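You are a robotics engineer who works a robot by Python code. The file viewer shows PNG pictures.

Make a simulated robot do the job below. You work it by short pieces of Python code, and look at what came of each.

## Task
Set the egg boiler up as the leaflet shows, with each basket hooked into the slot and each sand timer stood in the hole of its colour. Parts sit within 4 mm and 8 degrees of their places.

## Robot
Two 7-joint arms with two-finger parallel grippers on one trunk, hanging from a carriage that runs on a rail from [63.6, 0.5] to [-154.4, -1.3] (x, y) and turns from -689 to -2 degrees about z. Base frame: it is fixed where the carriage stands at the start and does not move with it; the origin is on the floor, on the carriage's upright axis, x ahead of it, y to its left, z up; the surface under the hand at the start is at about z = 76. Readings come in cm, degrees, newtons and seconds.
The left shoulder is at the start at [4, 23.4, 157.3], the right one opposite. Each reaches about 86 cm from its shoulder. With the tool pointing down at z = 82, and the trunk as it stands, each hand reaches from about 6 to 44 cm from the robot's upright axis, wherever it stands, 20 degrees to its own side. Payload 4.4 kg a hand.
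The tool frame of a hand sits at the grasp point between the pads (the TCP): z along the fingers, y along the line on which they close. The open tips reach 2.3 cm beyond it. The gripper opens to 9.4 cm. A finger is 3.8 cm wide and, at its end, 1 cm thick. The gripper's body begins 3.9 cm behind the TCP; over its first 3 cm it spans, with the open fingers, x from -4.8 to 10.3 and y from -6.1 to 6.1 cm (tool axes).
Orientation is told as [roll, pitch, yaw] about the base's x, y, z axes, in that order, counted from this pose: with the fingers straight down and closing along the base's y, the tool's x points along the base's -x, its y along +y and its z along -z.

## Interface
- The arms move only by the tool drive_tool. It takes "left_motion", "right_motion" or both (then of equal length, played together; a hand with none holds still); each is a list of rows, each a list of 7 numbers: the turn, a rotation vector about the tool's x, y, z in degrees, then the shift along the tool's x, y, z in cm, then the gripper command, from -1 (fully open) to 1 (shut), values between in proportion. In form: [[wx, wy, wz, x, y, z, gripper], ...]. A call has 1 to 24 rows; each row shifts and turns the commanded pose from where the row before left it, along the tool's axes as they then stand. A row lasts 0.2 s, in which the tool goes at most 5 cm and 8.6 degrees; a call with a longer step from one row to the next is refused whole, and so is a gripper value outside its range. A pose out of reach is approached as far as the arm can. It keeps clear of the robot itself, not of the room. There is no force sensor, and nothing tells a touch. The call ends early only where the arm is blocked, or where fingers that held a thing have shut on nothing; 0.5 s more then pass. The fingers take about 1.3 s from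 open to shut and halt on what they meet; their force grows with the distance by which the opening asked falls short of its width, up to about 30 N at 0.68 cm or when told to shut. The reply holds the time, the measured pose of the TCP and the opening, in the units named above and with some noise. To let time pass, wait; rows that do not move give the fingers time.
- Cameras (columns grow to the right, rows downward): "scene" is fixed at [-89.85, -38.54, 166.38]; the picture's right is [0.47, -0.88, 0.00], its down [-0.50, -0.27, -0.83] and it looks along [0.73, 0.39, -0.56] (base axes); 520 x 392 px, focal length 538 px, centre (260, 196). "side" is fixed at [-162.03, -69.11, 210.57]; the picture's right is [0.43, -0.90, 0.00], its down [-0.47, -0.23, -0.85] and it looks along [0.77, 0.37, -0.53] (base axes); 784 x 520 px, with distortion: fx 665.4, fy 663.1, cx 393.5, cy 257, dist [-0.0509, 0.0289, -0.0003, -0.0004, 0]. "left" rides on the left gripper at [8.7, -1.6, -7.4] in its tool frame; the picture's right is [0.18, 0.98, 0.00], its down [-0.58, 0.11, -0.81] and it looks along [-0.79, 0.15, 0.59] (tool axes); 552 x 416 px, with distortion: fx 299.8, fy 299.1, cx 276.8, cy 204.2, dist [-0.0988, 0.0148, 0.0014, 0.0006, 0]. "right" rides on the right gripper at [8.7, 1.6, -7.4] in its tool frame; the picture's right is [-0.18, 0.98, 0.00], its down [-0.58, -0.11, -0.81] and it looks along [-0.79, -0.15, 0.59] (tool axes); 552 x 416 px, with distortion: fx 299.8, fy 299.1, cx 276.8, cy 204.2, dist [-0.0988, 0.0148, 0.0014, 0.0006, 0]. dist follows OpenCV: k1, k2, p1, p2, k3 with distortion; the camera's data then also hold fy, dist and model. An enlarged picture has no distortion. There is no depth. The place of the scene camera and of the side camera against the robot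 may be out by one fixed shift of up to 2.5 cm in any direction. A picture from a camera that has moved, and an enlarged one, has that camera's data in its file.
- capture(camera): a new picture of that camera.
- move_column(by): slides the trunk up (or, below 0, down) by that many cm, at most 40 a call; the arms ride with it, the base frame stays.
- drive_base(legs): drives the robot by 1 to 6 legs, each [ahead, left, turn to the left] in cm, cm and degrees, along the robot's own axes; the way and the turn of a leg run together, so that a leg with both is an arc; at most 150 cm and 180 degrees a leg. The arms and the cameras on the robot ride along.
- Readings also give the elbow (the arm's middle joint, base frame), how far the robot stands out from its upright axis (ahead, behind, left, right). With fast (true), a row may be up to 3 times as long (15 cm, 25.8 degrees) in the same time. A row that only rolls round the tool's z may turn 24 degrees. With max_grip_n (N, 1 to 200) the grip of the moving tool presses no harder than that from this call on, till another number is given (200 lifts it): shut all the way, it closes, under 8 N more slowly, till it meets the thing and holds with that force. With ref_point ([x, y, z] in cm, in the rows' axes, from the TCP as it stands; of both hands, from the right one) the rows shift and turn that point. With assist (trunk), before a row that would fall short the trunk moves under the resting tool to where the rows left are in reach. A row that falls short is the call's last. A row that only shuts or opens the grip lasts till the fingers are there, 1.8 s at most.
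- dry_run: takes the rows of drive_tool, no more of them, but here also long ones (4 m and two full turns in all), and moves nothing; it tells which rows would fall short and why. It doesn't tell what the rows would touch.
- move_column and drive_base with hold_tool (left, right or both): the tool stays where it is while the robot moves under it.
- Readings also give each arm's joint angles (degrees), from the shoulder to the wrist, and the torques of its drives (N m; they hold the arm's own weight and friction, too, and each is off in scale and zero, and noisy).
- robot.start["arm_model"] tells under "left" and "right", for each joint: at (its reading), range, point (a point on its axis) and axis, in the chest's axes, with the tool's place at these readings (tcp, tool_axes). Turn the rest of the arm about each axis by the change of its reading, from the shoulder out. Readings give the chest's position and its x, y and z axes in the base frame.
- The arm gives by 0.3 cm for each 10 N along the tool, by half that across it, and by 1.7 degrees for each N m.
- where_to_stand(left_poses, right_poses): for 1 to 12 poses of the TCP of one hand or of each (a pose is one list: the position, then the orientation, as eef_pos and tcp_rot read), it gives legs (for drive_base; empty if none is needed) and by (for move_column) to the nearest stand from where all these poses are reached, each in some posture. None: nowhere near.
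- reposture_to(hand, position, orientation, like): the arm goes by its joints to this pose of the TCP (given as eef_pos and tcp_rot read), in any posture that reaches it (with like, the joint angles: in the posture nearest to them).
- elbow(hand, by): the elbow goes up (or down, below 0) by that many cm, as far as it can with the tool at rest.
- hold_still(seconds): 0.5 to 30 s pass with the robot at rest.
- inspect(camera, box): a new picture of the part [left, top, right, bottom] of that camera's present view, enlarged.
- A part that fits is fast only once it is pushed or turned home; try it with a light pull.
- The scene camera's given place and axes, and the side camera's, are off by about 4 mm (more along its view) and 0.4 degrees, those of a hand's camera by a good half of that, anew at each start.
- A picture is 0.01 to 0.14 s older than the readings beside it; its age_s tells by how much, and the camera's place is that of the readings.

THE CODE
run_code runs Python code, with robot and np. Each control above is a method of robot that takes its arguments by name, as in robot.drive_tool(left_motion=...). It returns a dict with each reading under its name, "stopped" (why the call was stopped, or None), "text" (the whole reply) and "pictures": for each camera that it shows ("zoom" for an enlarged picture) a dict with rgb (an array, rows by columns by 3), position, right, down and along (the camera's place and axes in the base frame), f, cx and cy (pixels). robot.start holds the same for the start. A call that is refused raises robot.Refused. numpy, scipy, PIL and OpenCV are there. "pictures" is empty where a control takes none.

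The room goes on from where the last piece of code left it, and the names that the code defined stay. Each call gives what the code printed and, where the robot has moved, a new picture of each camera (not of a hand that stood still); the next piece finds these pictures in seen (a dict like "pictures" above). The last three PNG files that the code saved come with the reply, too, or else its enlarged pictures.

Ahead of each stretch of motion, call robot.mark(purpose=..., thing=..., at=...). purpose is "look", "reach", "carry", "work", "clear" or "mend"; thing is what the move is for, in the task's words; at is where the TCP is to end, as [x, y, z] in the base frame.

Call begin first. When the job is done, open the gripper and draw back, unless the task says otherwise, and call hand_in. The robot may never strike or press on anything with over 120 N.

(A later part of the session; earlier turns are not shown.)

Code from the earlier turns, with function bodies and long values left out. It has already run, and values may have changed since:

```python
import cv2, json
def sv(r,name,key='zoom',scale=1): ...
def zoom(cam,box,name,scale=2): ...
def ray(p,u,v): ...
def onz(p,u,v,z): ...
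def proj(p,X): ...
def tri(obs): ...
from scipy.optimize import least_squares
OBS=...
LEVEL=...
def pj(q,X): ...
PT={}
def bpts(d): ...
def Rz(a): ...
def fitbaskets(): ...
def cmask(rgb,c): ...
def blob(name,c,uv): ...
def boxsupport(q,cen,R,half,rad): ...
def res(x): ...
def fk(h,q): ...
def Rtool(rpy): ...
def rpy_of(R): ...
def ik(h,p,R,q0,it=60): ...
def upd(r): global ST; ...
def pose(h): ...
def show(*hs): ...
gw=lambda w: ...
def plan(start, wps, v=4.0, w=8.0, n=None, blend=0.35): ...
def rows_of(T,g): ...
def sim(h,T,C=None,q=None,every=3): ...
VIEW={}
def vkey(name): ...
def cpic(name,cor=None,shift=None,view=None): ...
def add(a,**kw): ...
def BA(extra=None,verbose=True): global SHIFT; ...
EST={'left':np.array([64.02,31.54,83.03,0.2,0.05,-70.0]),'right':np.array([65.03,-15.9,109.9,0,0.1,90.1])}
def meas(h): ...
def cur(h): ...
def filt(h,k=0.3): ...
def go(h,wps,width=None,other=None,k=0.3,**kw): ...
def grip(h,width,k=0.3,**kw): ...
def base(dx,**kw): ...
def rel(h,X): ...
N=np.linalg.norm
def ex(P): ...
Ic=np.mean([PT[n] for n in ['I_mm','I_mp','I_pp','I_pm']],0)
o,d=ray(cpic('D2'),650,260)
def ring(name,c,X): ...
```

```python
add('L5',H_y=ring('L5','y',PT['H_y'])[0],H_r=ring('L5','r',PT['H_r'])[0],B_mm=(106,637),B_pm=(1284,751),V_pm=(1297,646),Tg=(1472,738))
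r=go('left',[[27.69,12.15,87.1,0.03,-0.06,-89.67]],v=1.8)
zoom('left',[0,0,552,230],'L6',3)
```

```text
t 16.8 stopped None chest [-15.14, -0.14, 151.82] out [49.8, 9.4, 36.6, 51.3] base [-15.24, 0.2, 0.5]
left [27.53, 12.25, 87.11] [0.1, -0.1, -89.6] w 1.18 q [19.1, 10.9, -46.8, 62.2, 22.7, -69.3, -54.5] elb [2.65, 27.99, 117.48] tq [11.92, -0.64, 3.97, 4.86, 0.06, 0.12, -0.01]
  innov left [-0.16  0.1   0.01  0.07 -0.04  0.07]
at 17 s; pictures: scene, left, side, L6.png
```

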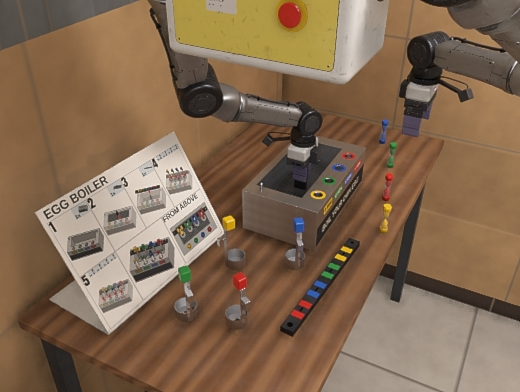

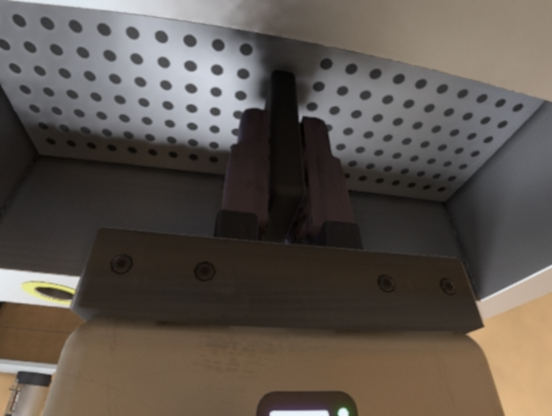

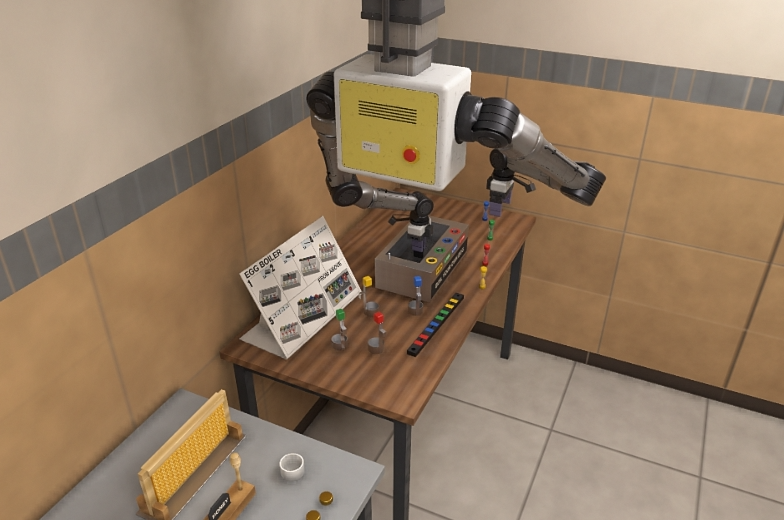

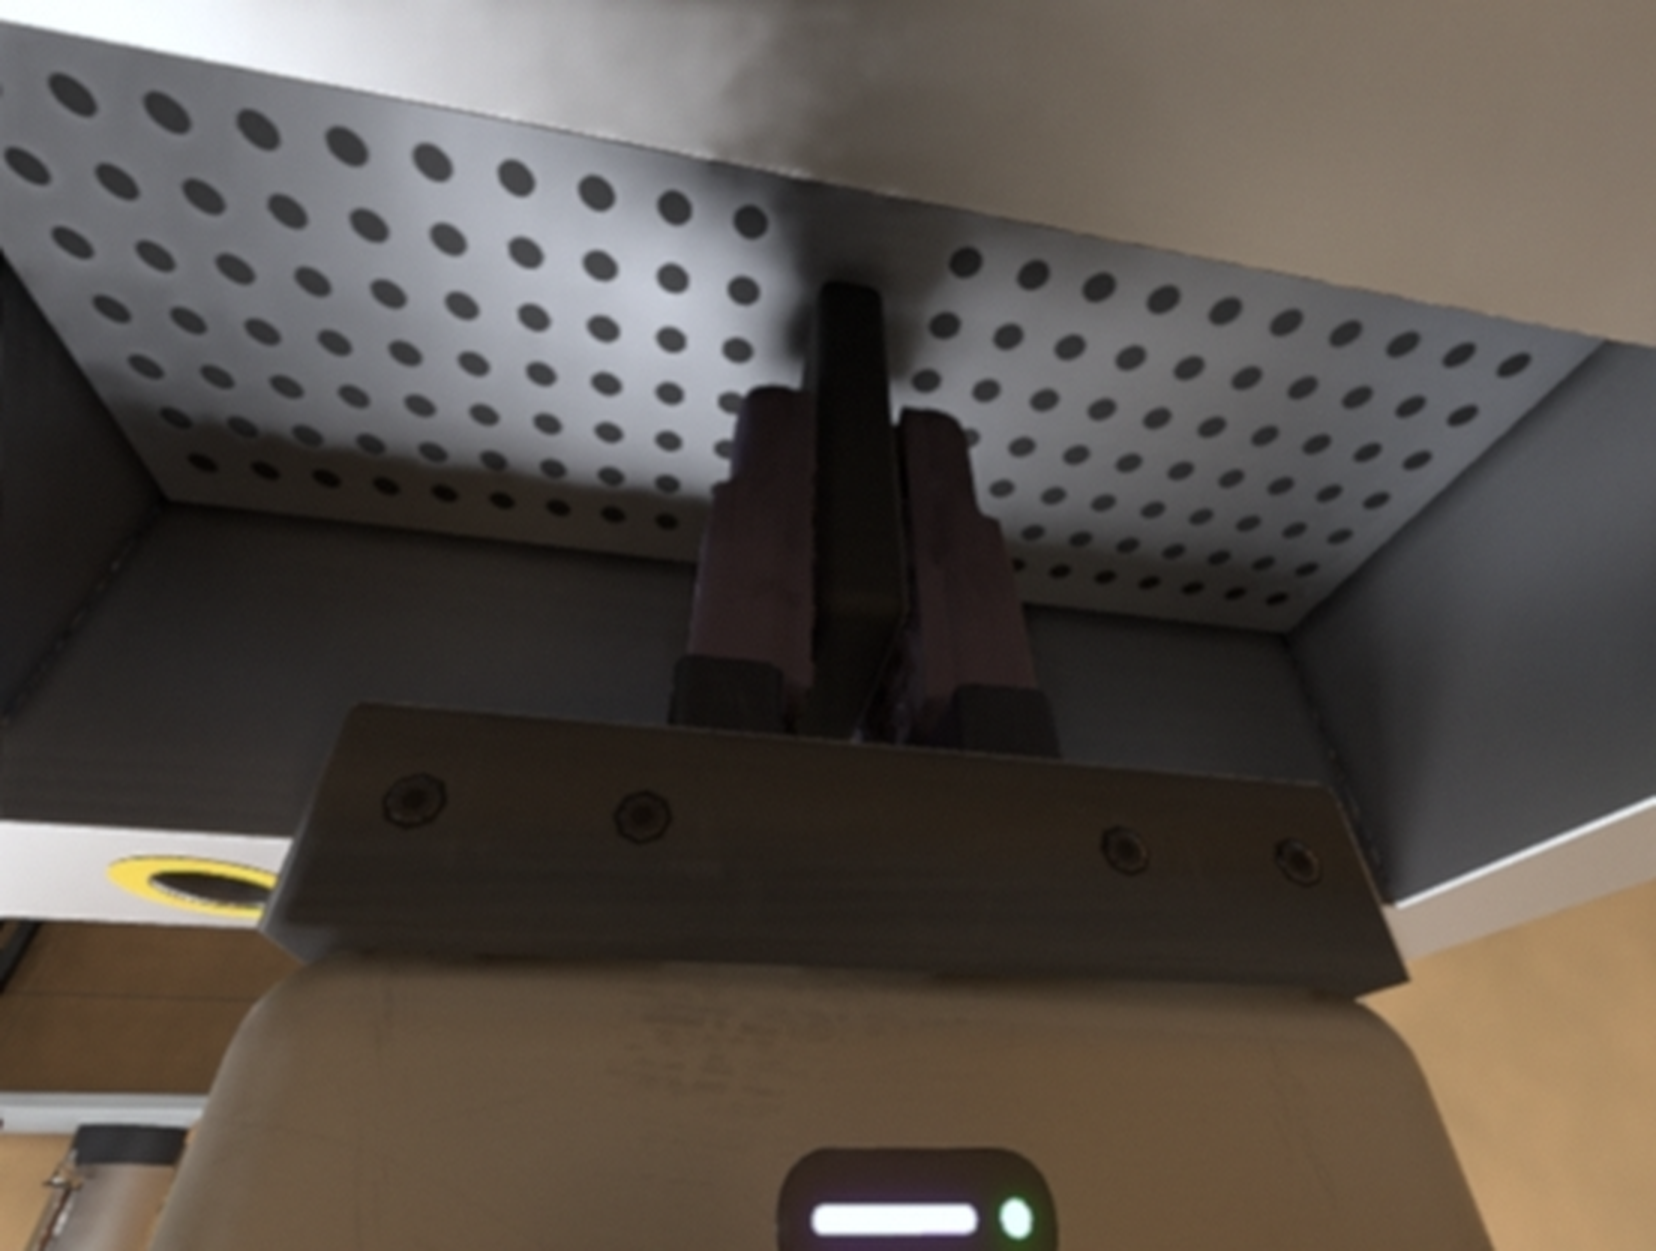

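```python
BA(ex,verbose='rPHK')
ZT=PT['K_pm'][2]; BD,BK=fitbaskets(); print(BK)
W1=[[27.6,12.15,97.5,0,0,-89.7],[10,0,98,0,0,-150],[-3.85,-6.5,96,0,0,-183.75],[-3.85,-6.5,88,0,0,-183.75]]
T=plan(cur('left'),W1); q=sim('left',T); print(robot.dry_run(left_motion=rows_of(T,0))['text'])
T=plan(W1[-1],[[-3.85,-6.5,78.5,0,0,-183.75]]); q=sim('left',T,q=q)
T=plan(T[-1],[[-3.85,-6.5,96.5,0,0,-183.75],[14,3,97,0,0,-80],[31.2,16.2,96,0,0,.4]]); q=sim('left',T,q=q)
```

```text
cost 60.9 shift [-0.9   1.22 -0.9 ]
S [-0.03  0.01 -0.01  0.22  0.15 -0.32] [0.22 0.22 0.42 0.05 0.06 0.06]
D [-0.04  0.03  0.06 -0.1   0.17 -0.31] [0.22 0.22 0.43 0.05 0.06 0.07]
L [-0.06 -0.13 -0.29 -0.14  0.23  0.21] [0.06 0.12 0.1  0.1  0.09 0.08]
R [ 0.33 -0.01 -0.33 -0.19 -0.1   0.14] [0.07 0.11 0.11 0.1  0.09 0.08]
H_r [38.8   2.78 89.06] [0.05 0.05 0.14]
H_b [31.34  2.74 89.05] [0.06 0.05 0.14]
H_g [23.88  2.68 89.05] [0.06 0.05 0.14]
H_y [16.37  2.63 89.07] [0.07 0.06 0.14]
P_p [43.85 16.35 91.43] [0.06 0.05 0.15]
P_m [11.01 16.13 91.43] [0.11 0.07 0.15]
K_pm [ 87.43 -16.06  75.96] [0.12 0.08 0.17]
K_pp [86.94 49.49 75.96] [0.16 0.12 0.17]
r_hy [16.2  -7.79 77.64] [0.08 0.07 0.15]
r_sy [10.99 -7.46 77.64] [0.09 0.07 0.15]
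r_sg [ 3.5  -6.96 77.64] [0.09 0.07 0.15]
r_sb [-3.94 -6.49 77.64] [0.1  0.08 0.15]
r_hr [-16.63  -5.65  77.64] [0.11 0.09 0.15]
r_sr [-11.42  -6.02  77.64] [0.11 0.08 0.15]
[ 1.15 11.51  9.24  1.8   7.36] 1.2467920244022586
{'g': array([-24.7 ,  14.66, 233.76]), 'r': array([-20.93,   3.37, 243.31]), 'y': array([ -5.52,  17.1 , 149.82]), 'b': array([  1.77,   1.03, 218.39])}
0 [ 27.6  12.2  87.1 -89.6] [ 19.  11. -47.  63.  23. -70. -54.] 0.0 [  2.9  28.4 117.3]
3 [ 26.7  11.6  96.7 -92.7] [ 17.  17. -46.  86.  24. -87. -51.] 0.0 [  1.8  32.2 117.7]
6 [  19.8    6.7   97.7 -116.5] [ 15.  19. -57.  96.  23. -89. -61.] 0.0 [  0.2  32.7 117.2]
9 [  12.8    1.9   97.9 -140.4] [ 15.  17. -68. 101.  20. -90. -72.] 0.0 [ -0.5  31.7 116.8]
12 [   4.2   -2.7   97.2 -164.2] [ 14.  14. -81. 102.  16. -91. -83.] 0.0 [ -1.5  29.4 116. ]
15 [  -3.8   -6.5   92.8 -183.8] [ 12.   8. -93.  93.  12. -84. -92.] 0.0 [ -3.3  25.6 115.1]
17 [  -3.8   -6.5   88.  -183.8] [ 11.   6. -94.  83.  11. -76. -93.] 0.0 [ -3.9  24.4 115. ]
every row is in reach
0 [  -3.8   -6.5   88.  -183.8] [ 11.   6. -94.  83.  11. -76. -93.] 0.0 [ -3.9  24.4 115. ]
3 [  -3.8   -6.5   79.9 -183.8] [ 10.   0. -94.  61.  11. -60. -95.] 0.0 [ -5.   20.3 114.9]
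4 [  -3.8   -6.5   78.5 -183.8] [  9.  -2. -94.  56.  11. -57. -96.] 0.0 [ -5.3  19.1 114.9]
0 [  -3.8   -6.5   78.5 -183.8] [  9.  -2. -94.  56.  11. -57. -96.] 0.0 [ -5.3  19.1 114.9]
3 [  -3.8   -6.5   88.4 -183.8] [ 11.   7. -94.  84.  11. -77. -93.] 0.0 [ -3.8  24.5 115. ]
6 [  -1.    -5.    96.1 -167.3] [ 11.  11. -86. 101.  12. -90. -81.] 0.0 [ -3.8  27.5 115.2]
9 [   3.1   -2.8   96.7 -143.6] [  8.  13. -76. 102.  11. -91. -67.] 0.0 [ -5.2  28.7 115.1]
12 [   7.1   -0.6   96.8 -119.8] [  5.  13. -66. 102.  10. -92. -54.] 0.0 [ -6.5  29.  115. ]
15 [ 11.3   1.7  96.9 -96.1] [  3.  12. -55. 100.   9. -92. -40.] 0.0 [ -7.3  28.5 114.8]
18 [ 15.8   4.5  96.8 -72.4] [  2.  10. -45.  98.   9. -93. -27.] 0.0 [ -7.4  27.5 114.7]
21 [ 20.7   8.1  96.6 -48.6] [  3.   7. -34.  94.   8. -92. -14.] 0.0 [ -6.5  26.2 114.7]
24 [ 25.8  12.   96.3 -24.9] [  6.   4. -24.  87.   6. -91.  -1.] 0.0 [ -4.2  24.8 114.9]
27 [30.5 15.7 96.  -2.8] [ 11.   1. -15.  79.   4. -90.  11.] 0.0 [ -1.1  23.5 115.6]
28 [31.2 16.2 96.   0.4] [ 12.   1. -14.  78.   4. -89.  13.] 0.0 [ -0.5  23.3 115.8]
at 17 s; pictures: scene, side
```

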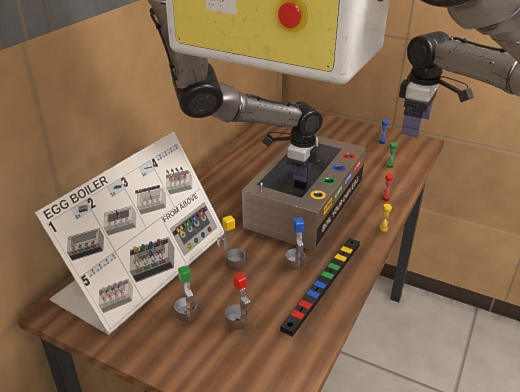

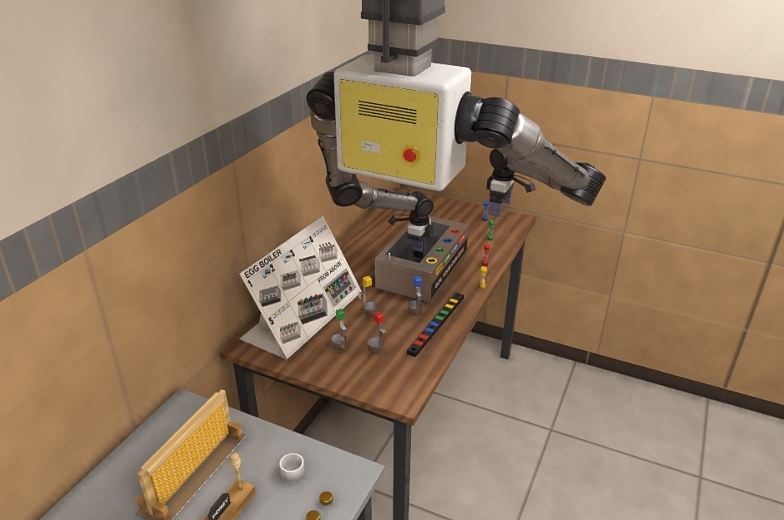

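```python
robot.mark(purpose='clear',thing='perforated tray',at=[27.6,12.2,87.1])
r=grip('left',5.6)
robot.mark(purpose='reach',thing='slotted rail',at=[-3.95,-6.5,78.55])
r=go('left',[[27.6,12.15,97.5,0,0,-89.7],[10,0,98,0,0,-150],[-3.95,-6.5,97,0,0,-183.75],[-3.95,-6.5,86,0,0,-183.75]])
zoom('left',[0,0,552,230],'L7',3); zoom('scene',[200,130,400,340],'S11',2)
```

```text
t 17.9 stopped None chest [-15.14, -0.13, 151.82] out [49.8, 9.4, 36.7, 51.3] base [-15.25, 0.2, 0.5]
left [27.5, 12.3, 87.08] [0.0, -0.1, -89.6] w 5.61 q [19.1, 10.9, -46.8, 62.1, 22.7, -69.4, -54.5] elb [2.65, 27.99, 117.48] tq [11.71, -0.68, 3.37, 4.21, 0.0, 0.11, 0.02]
  innov left [-0.14  0.12 -0.02 -0.05 -0.03  0.05]
t 22.0 stopped None chest [-15.13, -0.13, 151.82] out [49.8, 9.4, 30.4, 51.3] base [-15.25, 0.2, 0.5]
left [-3.87, -6.65, 86.11] [0.1, 0.0, 176.5] w 5.61 q [11.5, 5.0, -94.6, 77.8, 11.6, -72.3, -92.7] elb [-3.94, 23.74, 114.67] tq [3.53, -7.04, 1.96, 4.3, -0.08, 0.12, 0.04]
  innov left [ 0.08 -0.15  0.11  0.1   0.    0.25]
at 22 s; pictures: scene, left, side, L7.png, S11.png
```

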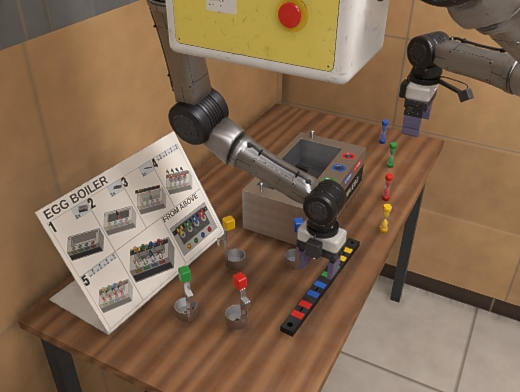

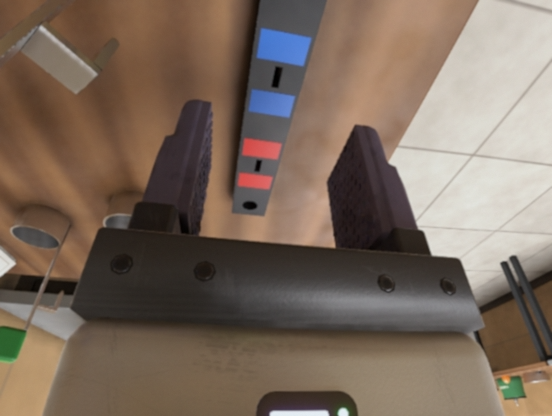

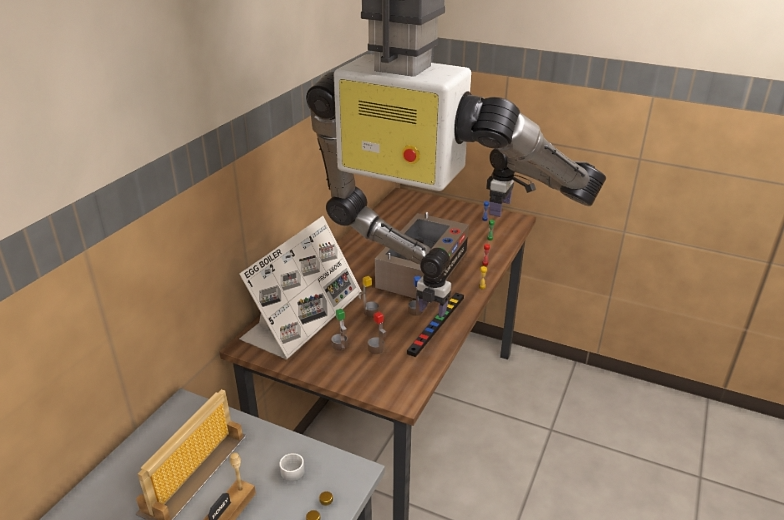

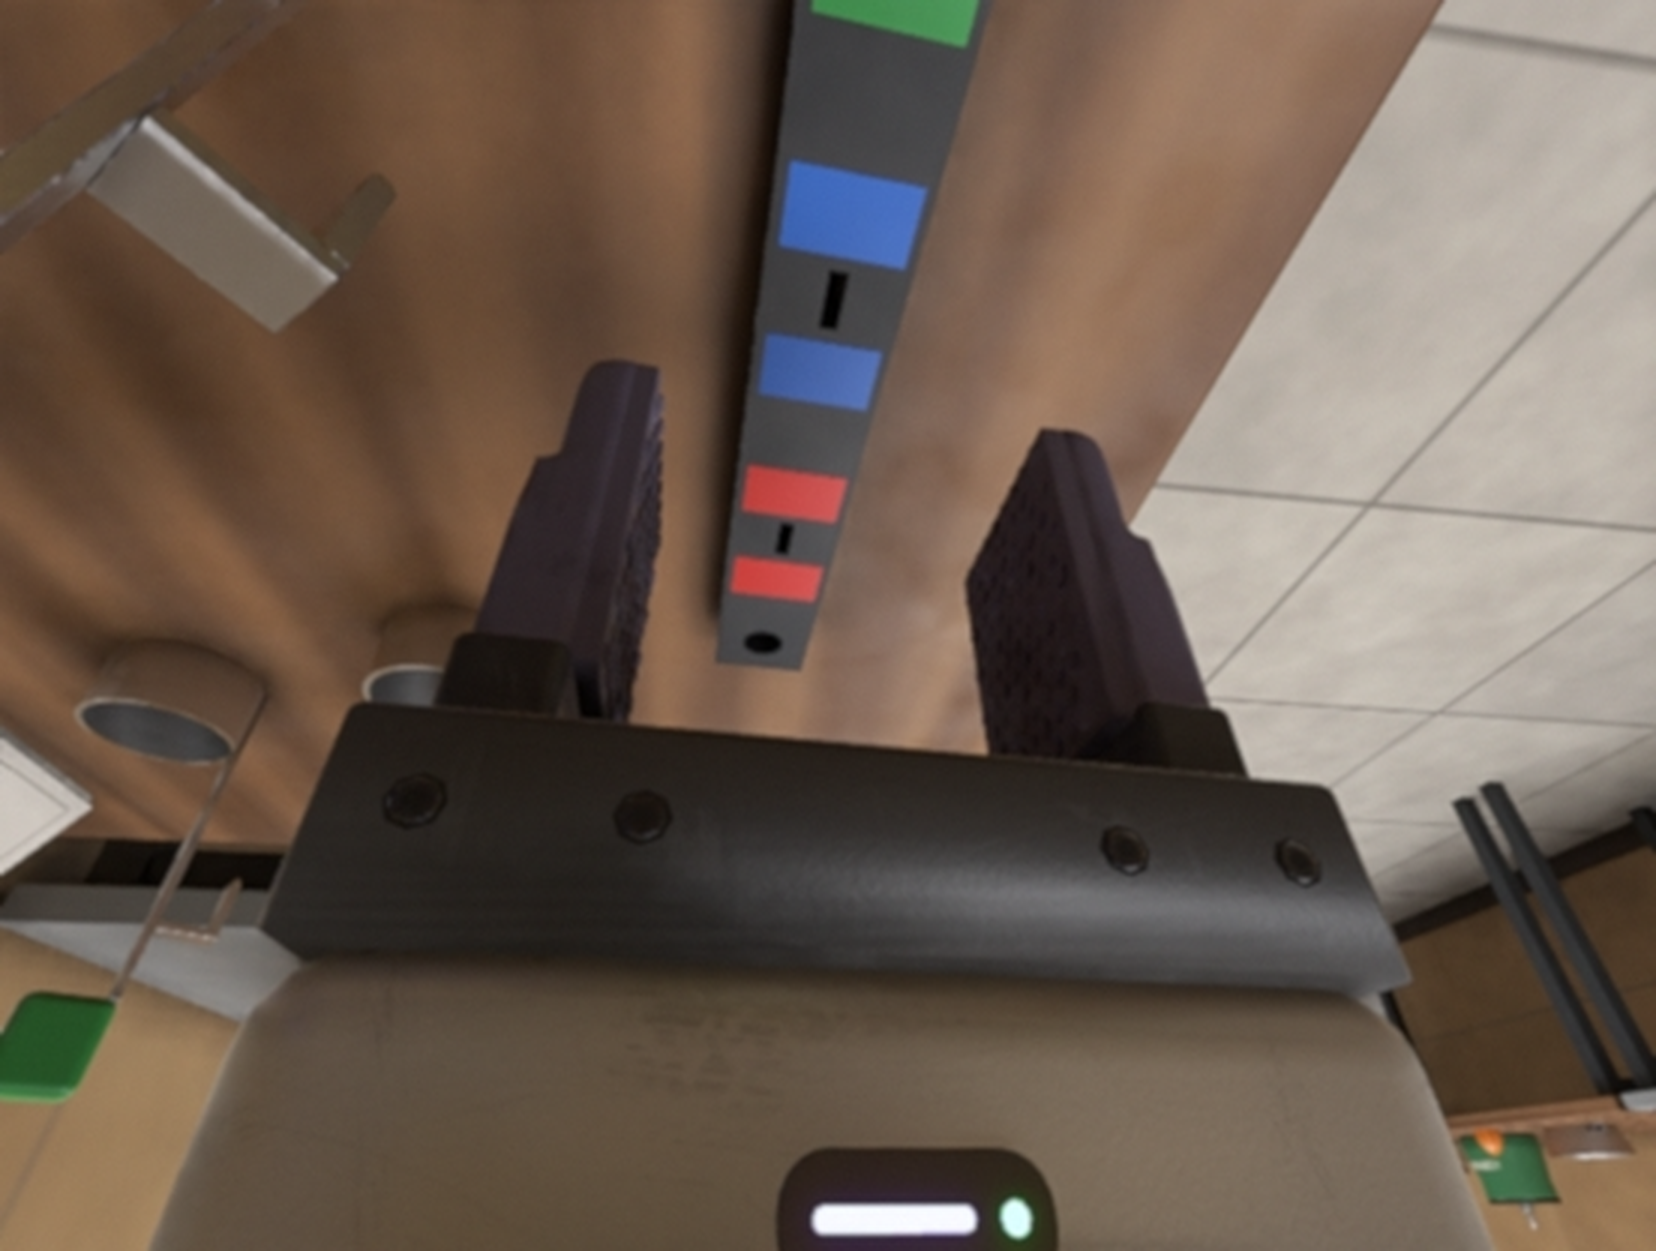

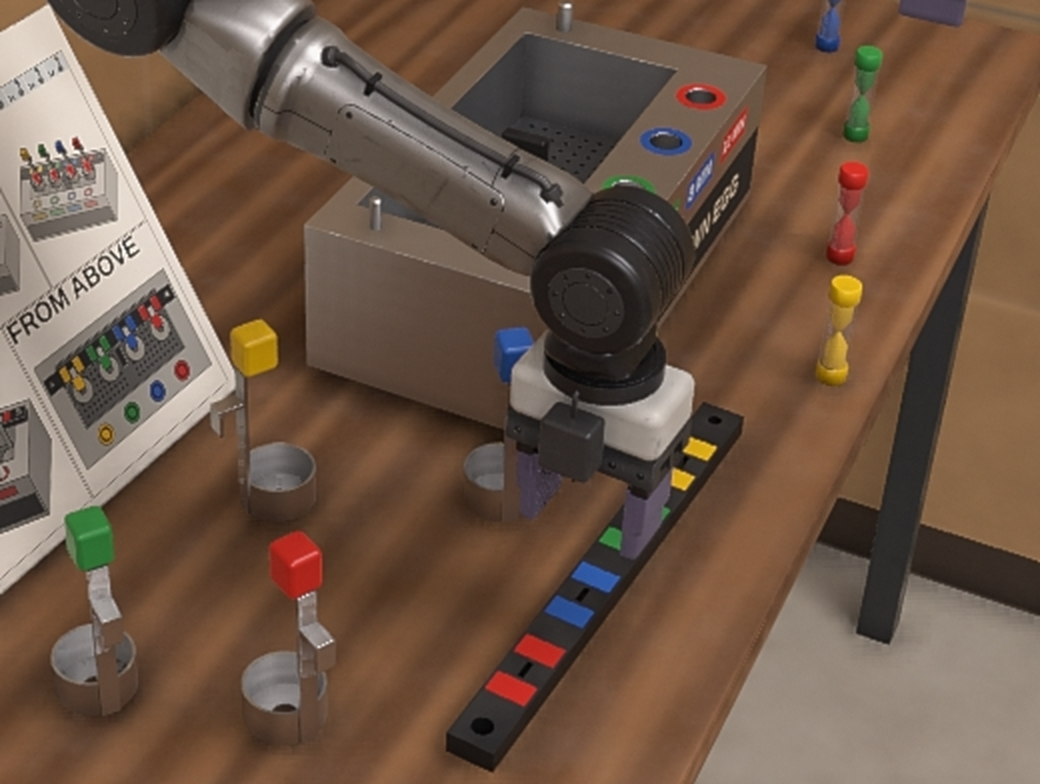

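```python
add('L7',r_sb=(834,301),r_sr=(785,539),r_hr=(762,643),b_or=(338,280),b_ol=(275,333))
add('S5',b_or=(1424,632),b_ol=(1348,640)); add('D3',b_or=(1057,319),b_ol=(1021,323)); add('R4',b_ol=(1537,324))
q=cpic('L7')
for n in ['r_sb','r_sr','r_hr']: print(n,onz(q,*OBS[n][-1][1:],77.62),PT[n])
OBS['b_ol'].pop()
print('slot',[onz(q,*uv,77.62) for uv in [(830,270),(850,273),(837,331),(819,328)]])
BA(ex,verbose='rPbK'); print(VIEW['L7'],EST['left'])
```

```text
r_sb [-4.15 -6.74 77.62] [-3.94 -6.49 77.64]
r_sr [-11.69  -6.25  77.62] [-11.42  -6.02  77.64]
r_hr [-16.98  -5.86  77.62] [-16.63  -5.65  77.64]
slot [array([-3.48, -6.57, 77.62]), array([-3.49, -6.99, 77.62]), array([-4.85, -6.9 , 77.62]), array([-4.83, -6.49, 77.62])]
cost 65.6 shift [-1.09  1.02 -0.83]
S [-0.06  0.02  0.    0.23  0.13 -0.35] [0.22 0.22 0.42 0.05 0.06 0.06]
D [-0.01  0.03  0.01 -0.1   0.14 -0.34] [0.22 0.22 0.42 0.05 0.06 0.06]
L [-0.13 -0.15 -0.31 -0.13  0.27  0.2 ] [0.05 0.12 0.09 0.1  0.09 0.07]
R [ 0.32 -0.01 -0.4  -0.17 -0.07  0.11] [0.07 0.11 0.1  0.1  0.08 0.07]
P_p [43.8  16.33 91.42] [0.06 0.04 0.15]
P_m [10.91 16.08 91.42] [0.09 0.06 0.15]
K_pm [ 87.46 -16.09  75.93] [0.11 0.08 0.17]
K_pp [86.91 49.52 75.94] [0.16 0.12 0.17]
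r_hy [16.1  -7.87 77.64] [0.06 0.05 0.15]
r_sy [10.89 -7.55 77.64] [0.06 0.05 0.15]
r_sg [ 3.39 -7.05 77.64] [0.06 0.06 0.15]
r_sb [-4.06 -6.59 77.65] [0.06 0.06 0.15]
r_hr [-16.78  -5.75  77.65] [0.08 0.07 0.15]
r_sr [-11.56  -6.12  77.65] [0.07 0.06 0.15]
b_or [ 0.18 -0.79 85.57] [0.05 0.05 0.15]
b_ol [-0.55  0.12 85.58] [0.05 0.06 0.15]
[-0.05 -0.03 -0.02  0.06 -0.02 -0.02] [  -3.93   -6.54   86.03    0.03    0.   -183.68]
at 22 s; pictures: none, as the robot has not moved
```

```python
r=go('left',[[-4.1,-6.62,78.6,0,0,-183.75]],v=3)
r=grip('left',0)
zoom('left',[0,0,552,230],'L8',3)
```

```text
t 23.3 stopped None chest [-15.14, -0.13, 151.82] out [49.8, 9.4, 29.3, 51.3] base [-15.25, 0.2, 0.5]
left [-4.08, -6.57, 78.7] [0.0, 0.0, 176.6] w 5.61 q [9.6, -1.5, -95.0, 56.4, 11.5, -57.6, -94.9] elb [-5.19, 18.95, 114.97] tq [3.02, -8.25, 0.86, 3.55, -0.11, 0.17, 0.0]
  innov left [0.02 0.05 0.1  0.   0.   0.35]
t 24.2 stopped None chest [-15.13, -0.13, 151.82] out [49.8, 9.4, 29.3, 51.3] base [-15.25, 0.2, 0.5]
left [-4.08, -6.55, 78.65] [-0.1, 0.0, 176.3] w 3.08 q [9.6, -1.5, -95.2, 56.3, 11.6, -57.5, -95.3] elb [-5.19, 18.95, 114.97] tq [3.18, -8.27, 1.09, 4.13, 0.0, 0.11, 0.0]
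  innov left [ 0.01  0.06  0.02 -0.1   0.   -0.05]
at 24 s; pictures: scene, left, side, L8.png
```

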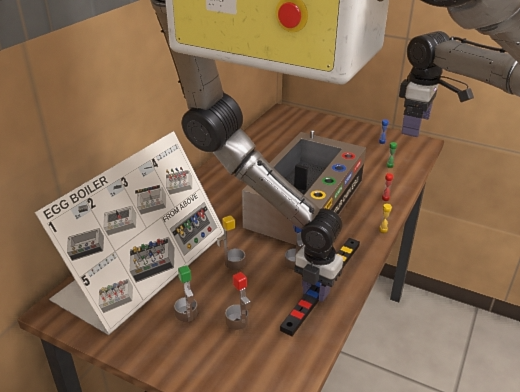

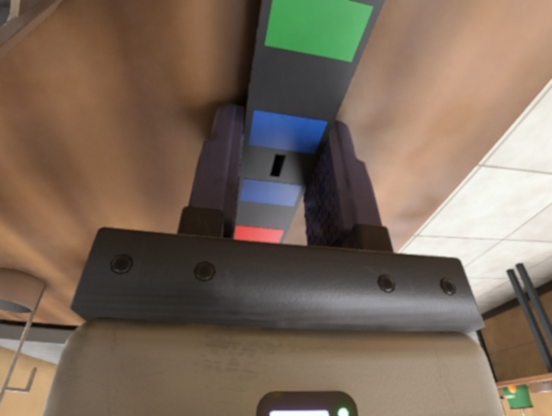

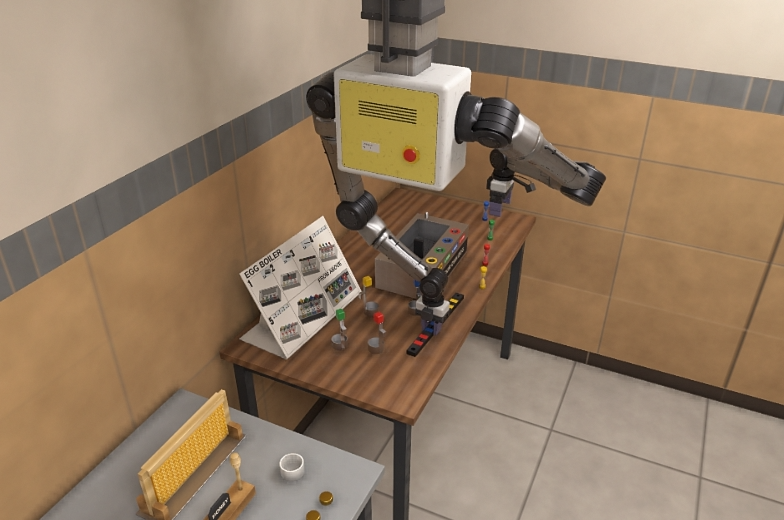

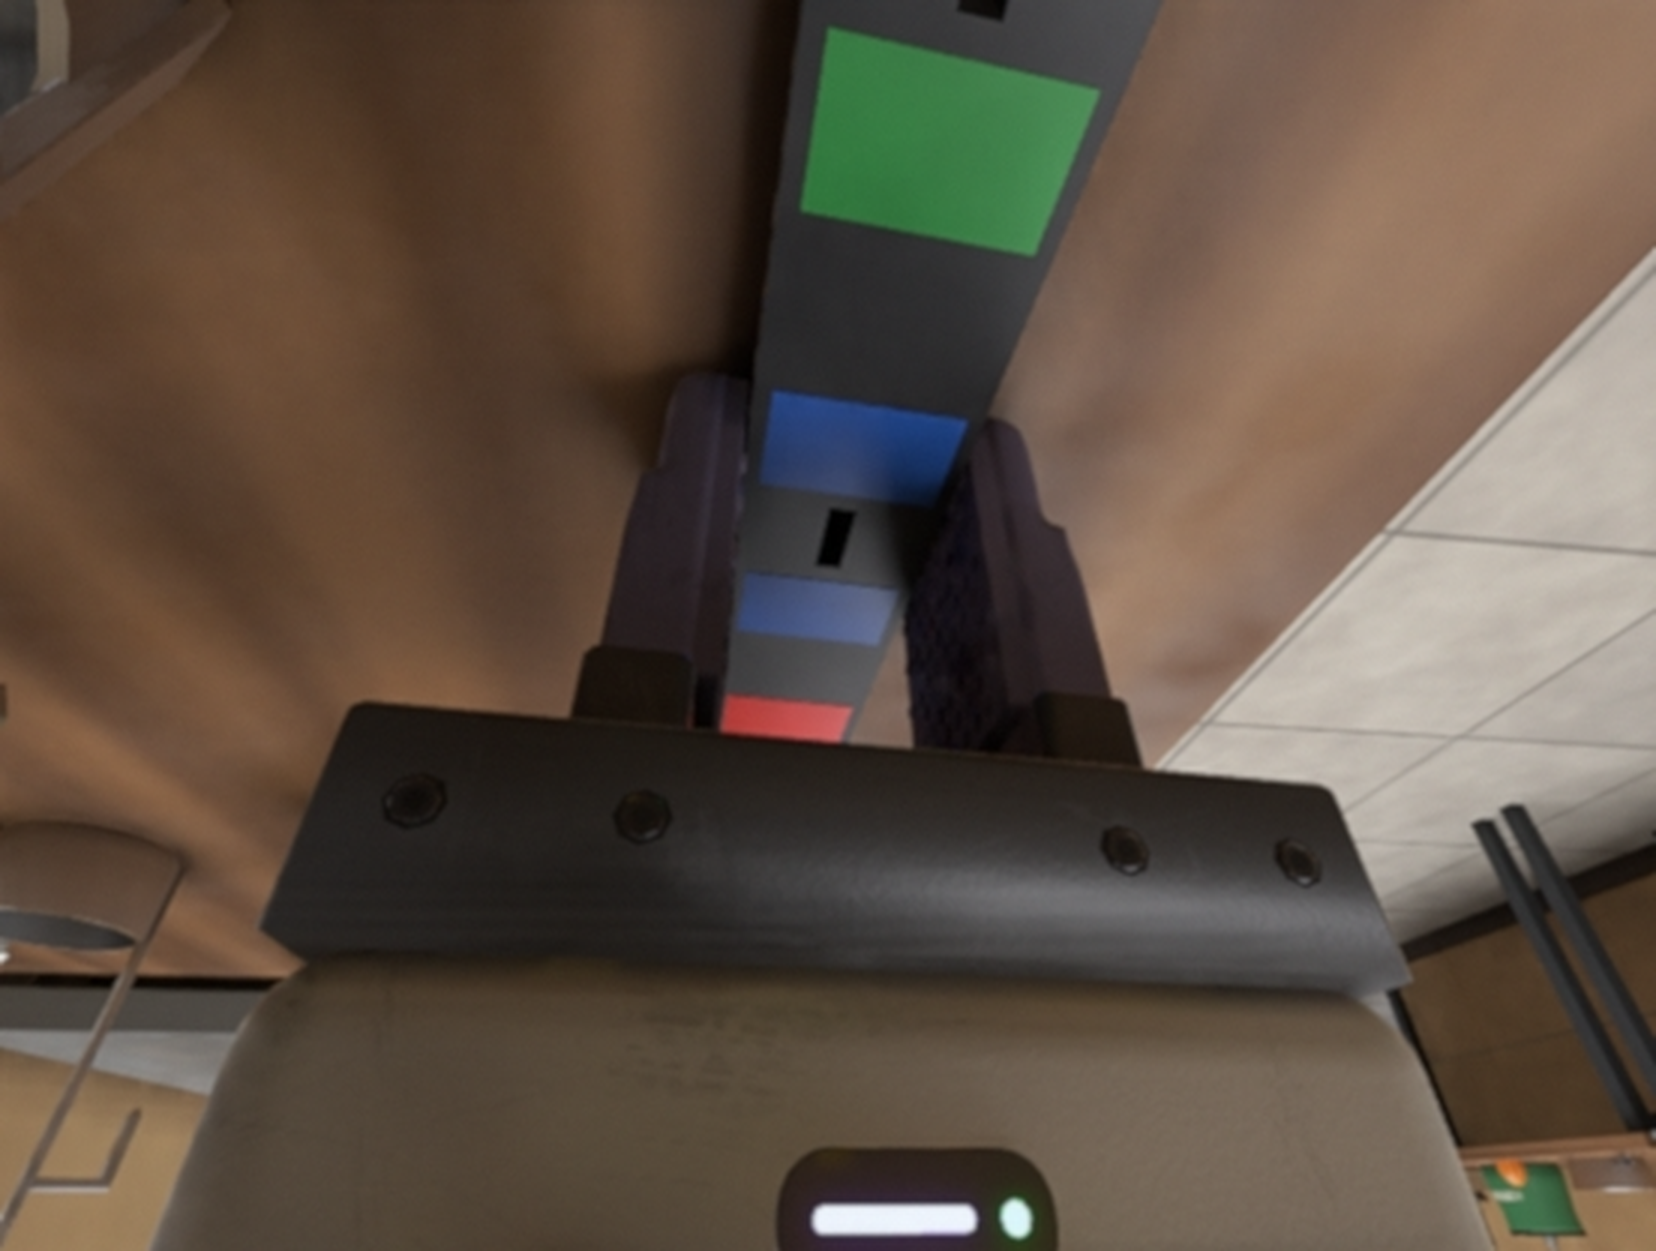

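```python
robot.mark(purpose='carry',thing='slotted rail',at=[31.1,16.2,91.7])
r=go('left',[[-4.1,-6.6,88,0,0,-183.7]],v=3.5)
zoom('left',[0,0,552,230],'L9',3)
a=blob('L8','g',(940,140)).mean(0); b=blob('L9','g',(940,140)).mean(0); print(a,b)
if N(a-b)<5:
    r=go('left',[[-4.1,-6.6,97.5,0,0,-183.7],[14,3,98,0,0,-80],[31.08,16.23,97.5,0,0,.43],[31.08,16.23,95.0,0,0,.43]])
    zoom('left',[0,0,552,230],'L10',3); zoom('side',[375,195,475,275],'D10',2); zoom('scene',[240,105,345,200],'S12',3); zoom('right',[150,100,420,260],'R10',2)
```

```text
t 25.5 stopped None chest [-15.13, -0.14, 151.82] out [49.8, 9.4, 30.7, 51.3] base [-15.25, 0.2, 0.5]
left [-3.85, -6.56, 87.93] [-0.2, -0.1, 176.3] w 3.08 q [12.0, 6.1, -94.4, 82.6, 12.0, -75.9, -92.7] elb [-4.04, 24.22, 115.0] tq [4.04, -7.89, 2.24, 4.95, -0.03, 0.11, -0.01]
  innov left [ 0.25  0.04 -0.07 -0.2  -0.1   0.  ]
[938.18 141.58] [938.15 141.73]
t 31.7 stopped None chest [-15.14, -0.13, 151.77] out [51.1, 9.4, 29.3, 51.3] base [-15.25, 0.2, 0.5]
left [31.01, 15.95, 95.12] [0.1, -0.2, 0.4] w 3.08 q [11.8, 0.5, -13.5, 76.3, 3.1, -87.3, 12.9] elb [-0.53, 22.94, 115.73] tq [11.7, -1.57, 0.1, 5.51, 0.07, -0.02, -0.03]
  innov left [-0.07 -0.28  0.12  0.1  -0.2  -0.03]
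at 32 s; pictures: scene, left, side, D10.png, S12.png, R10.png
```

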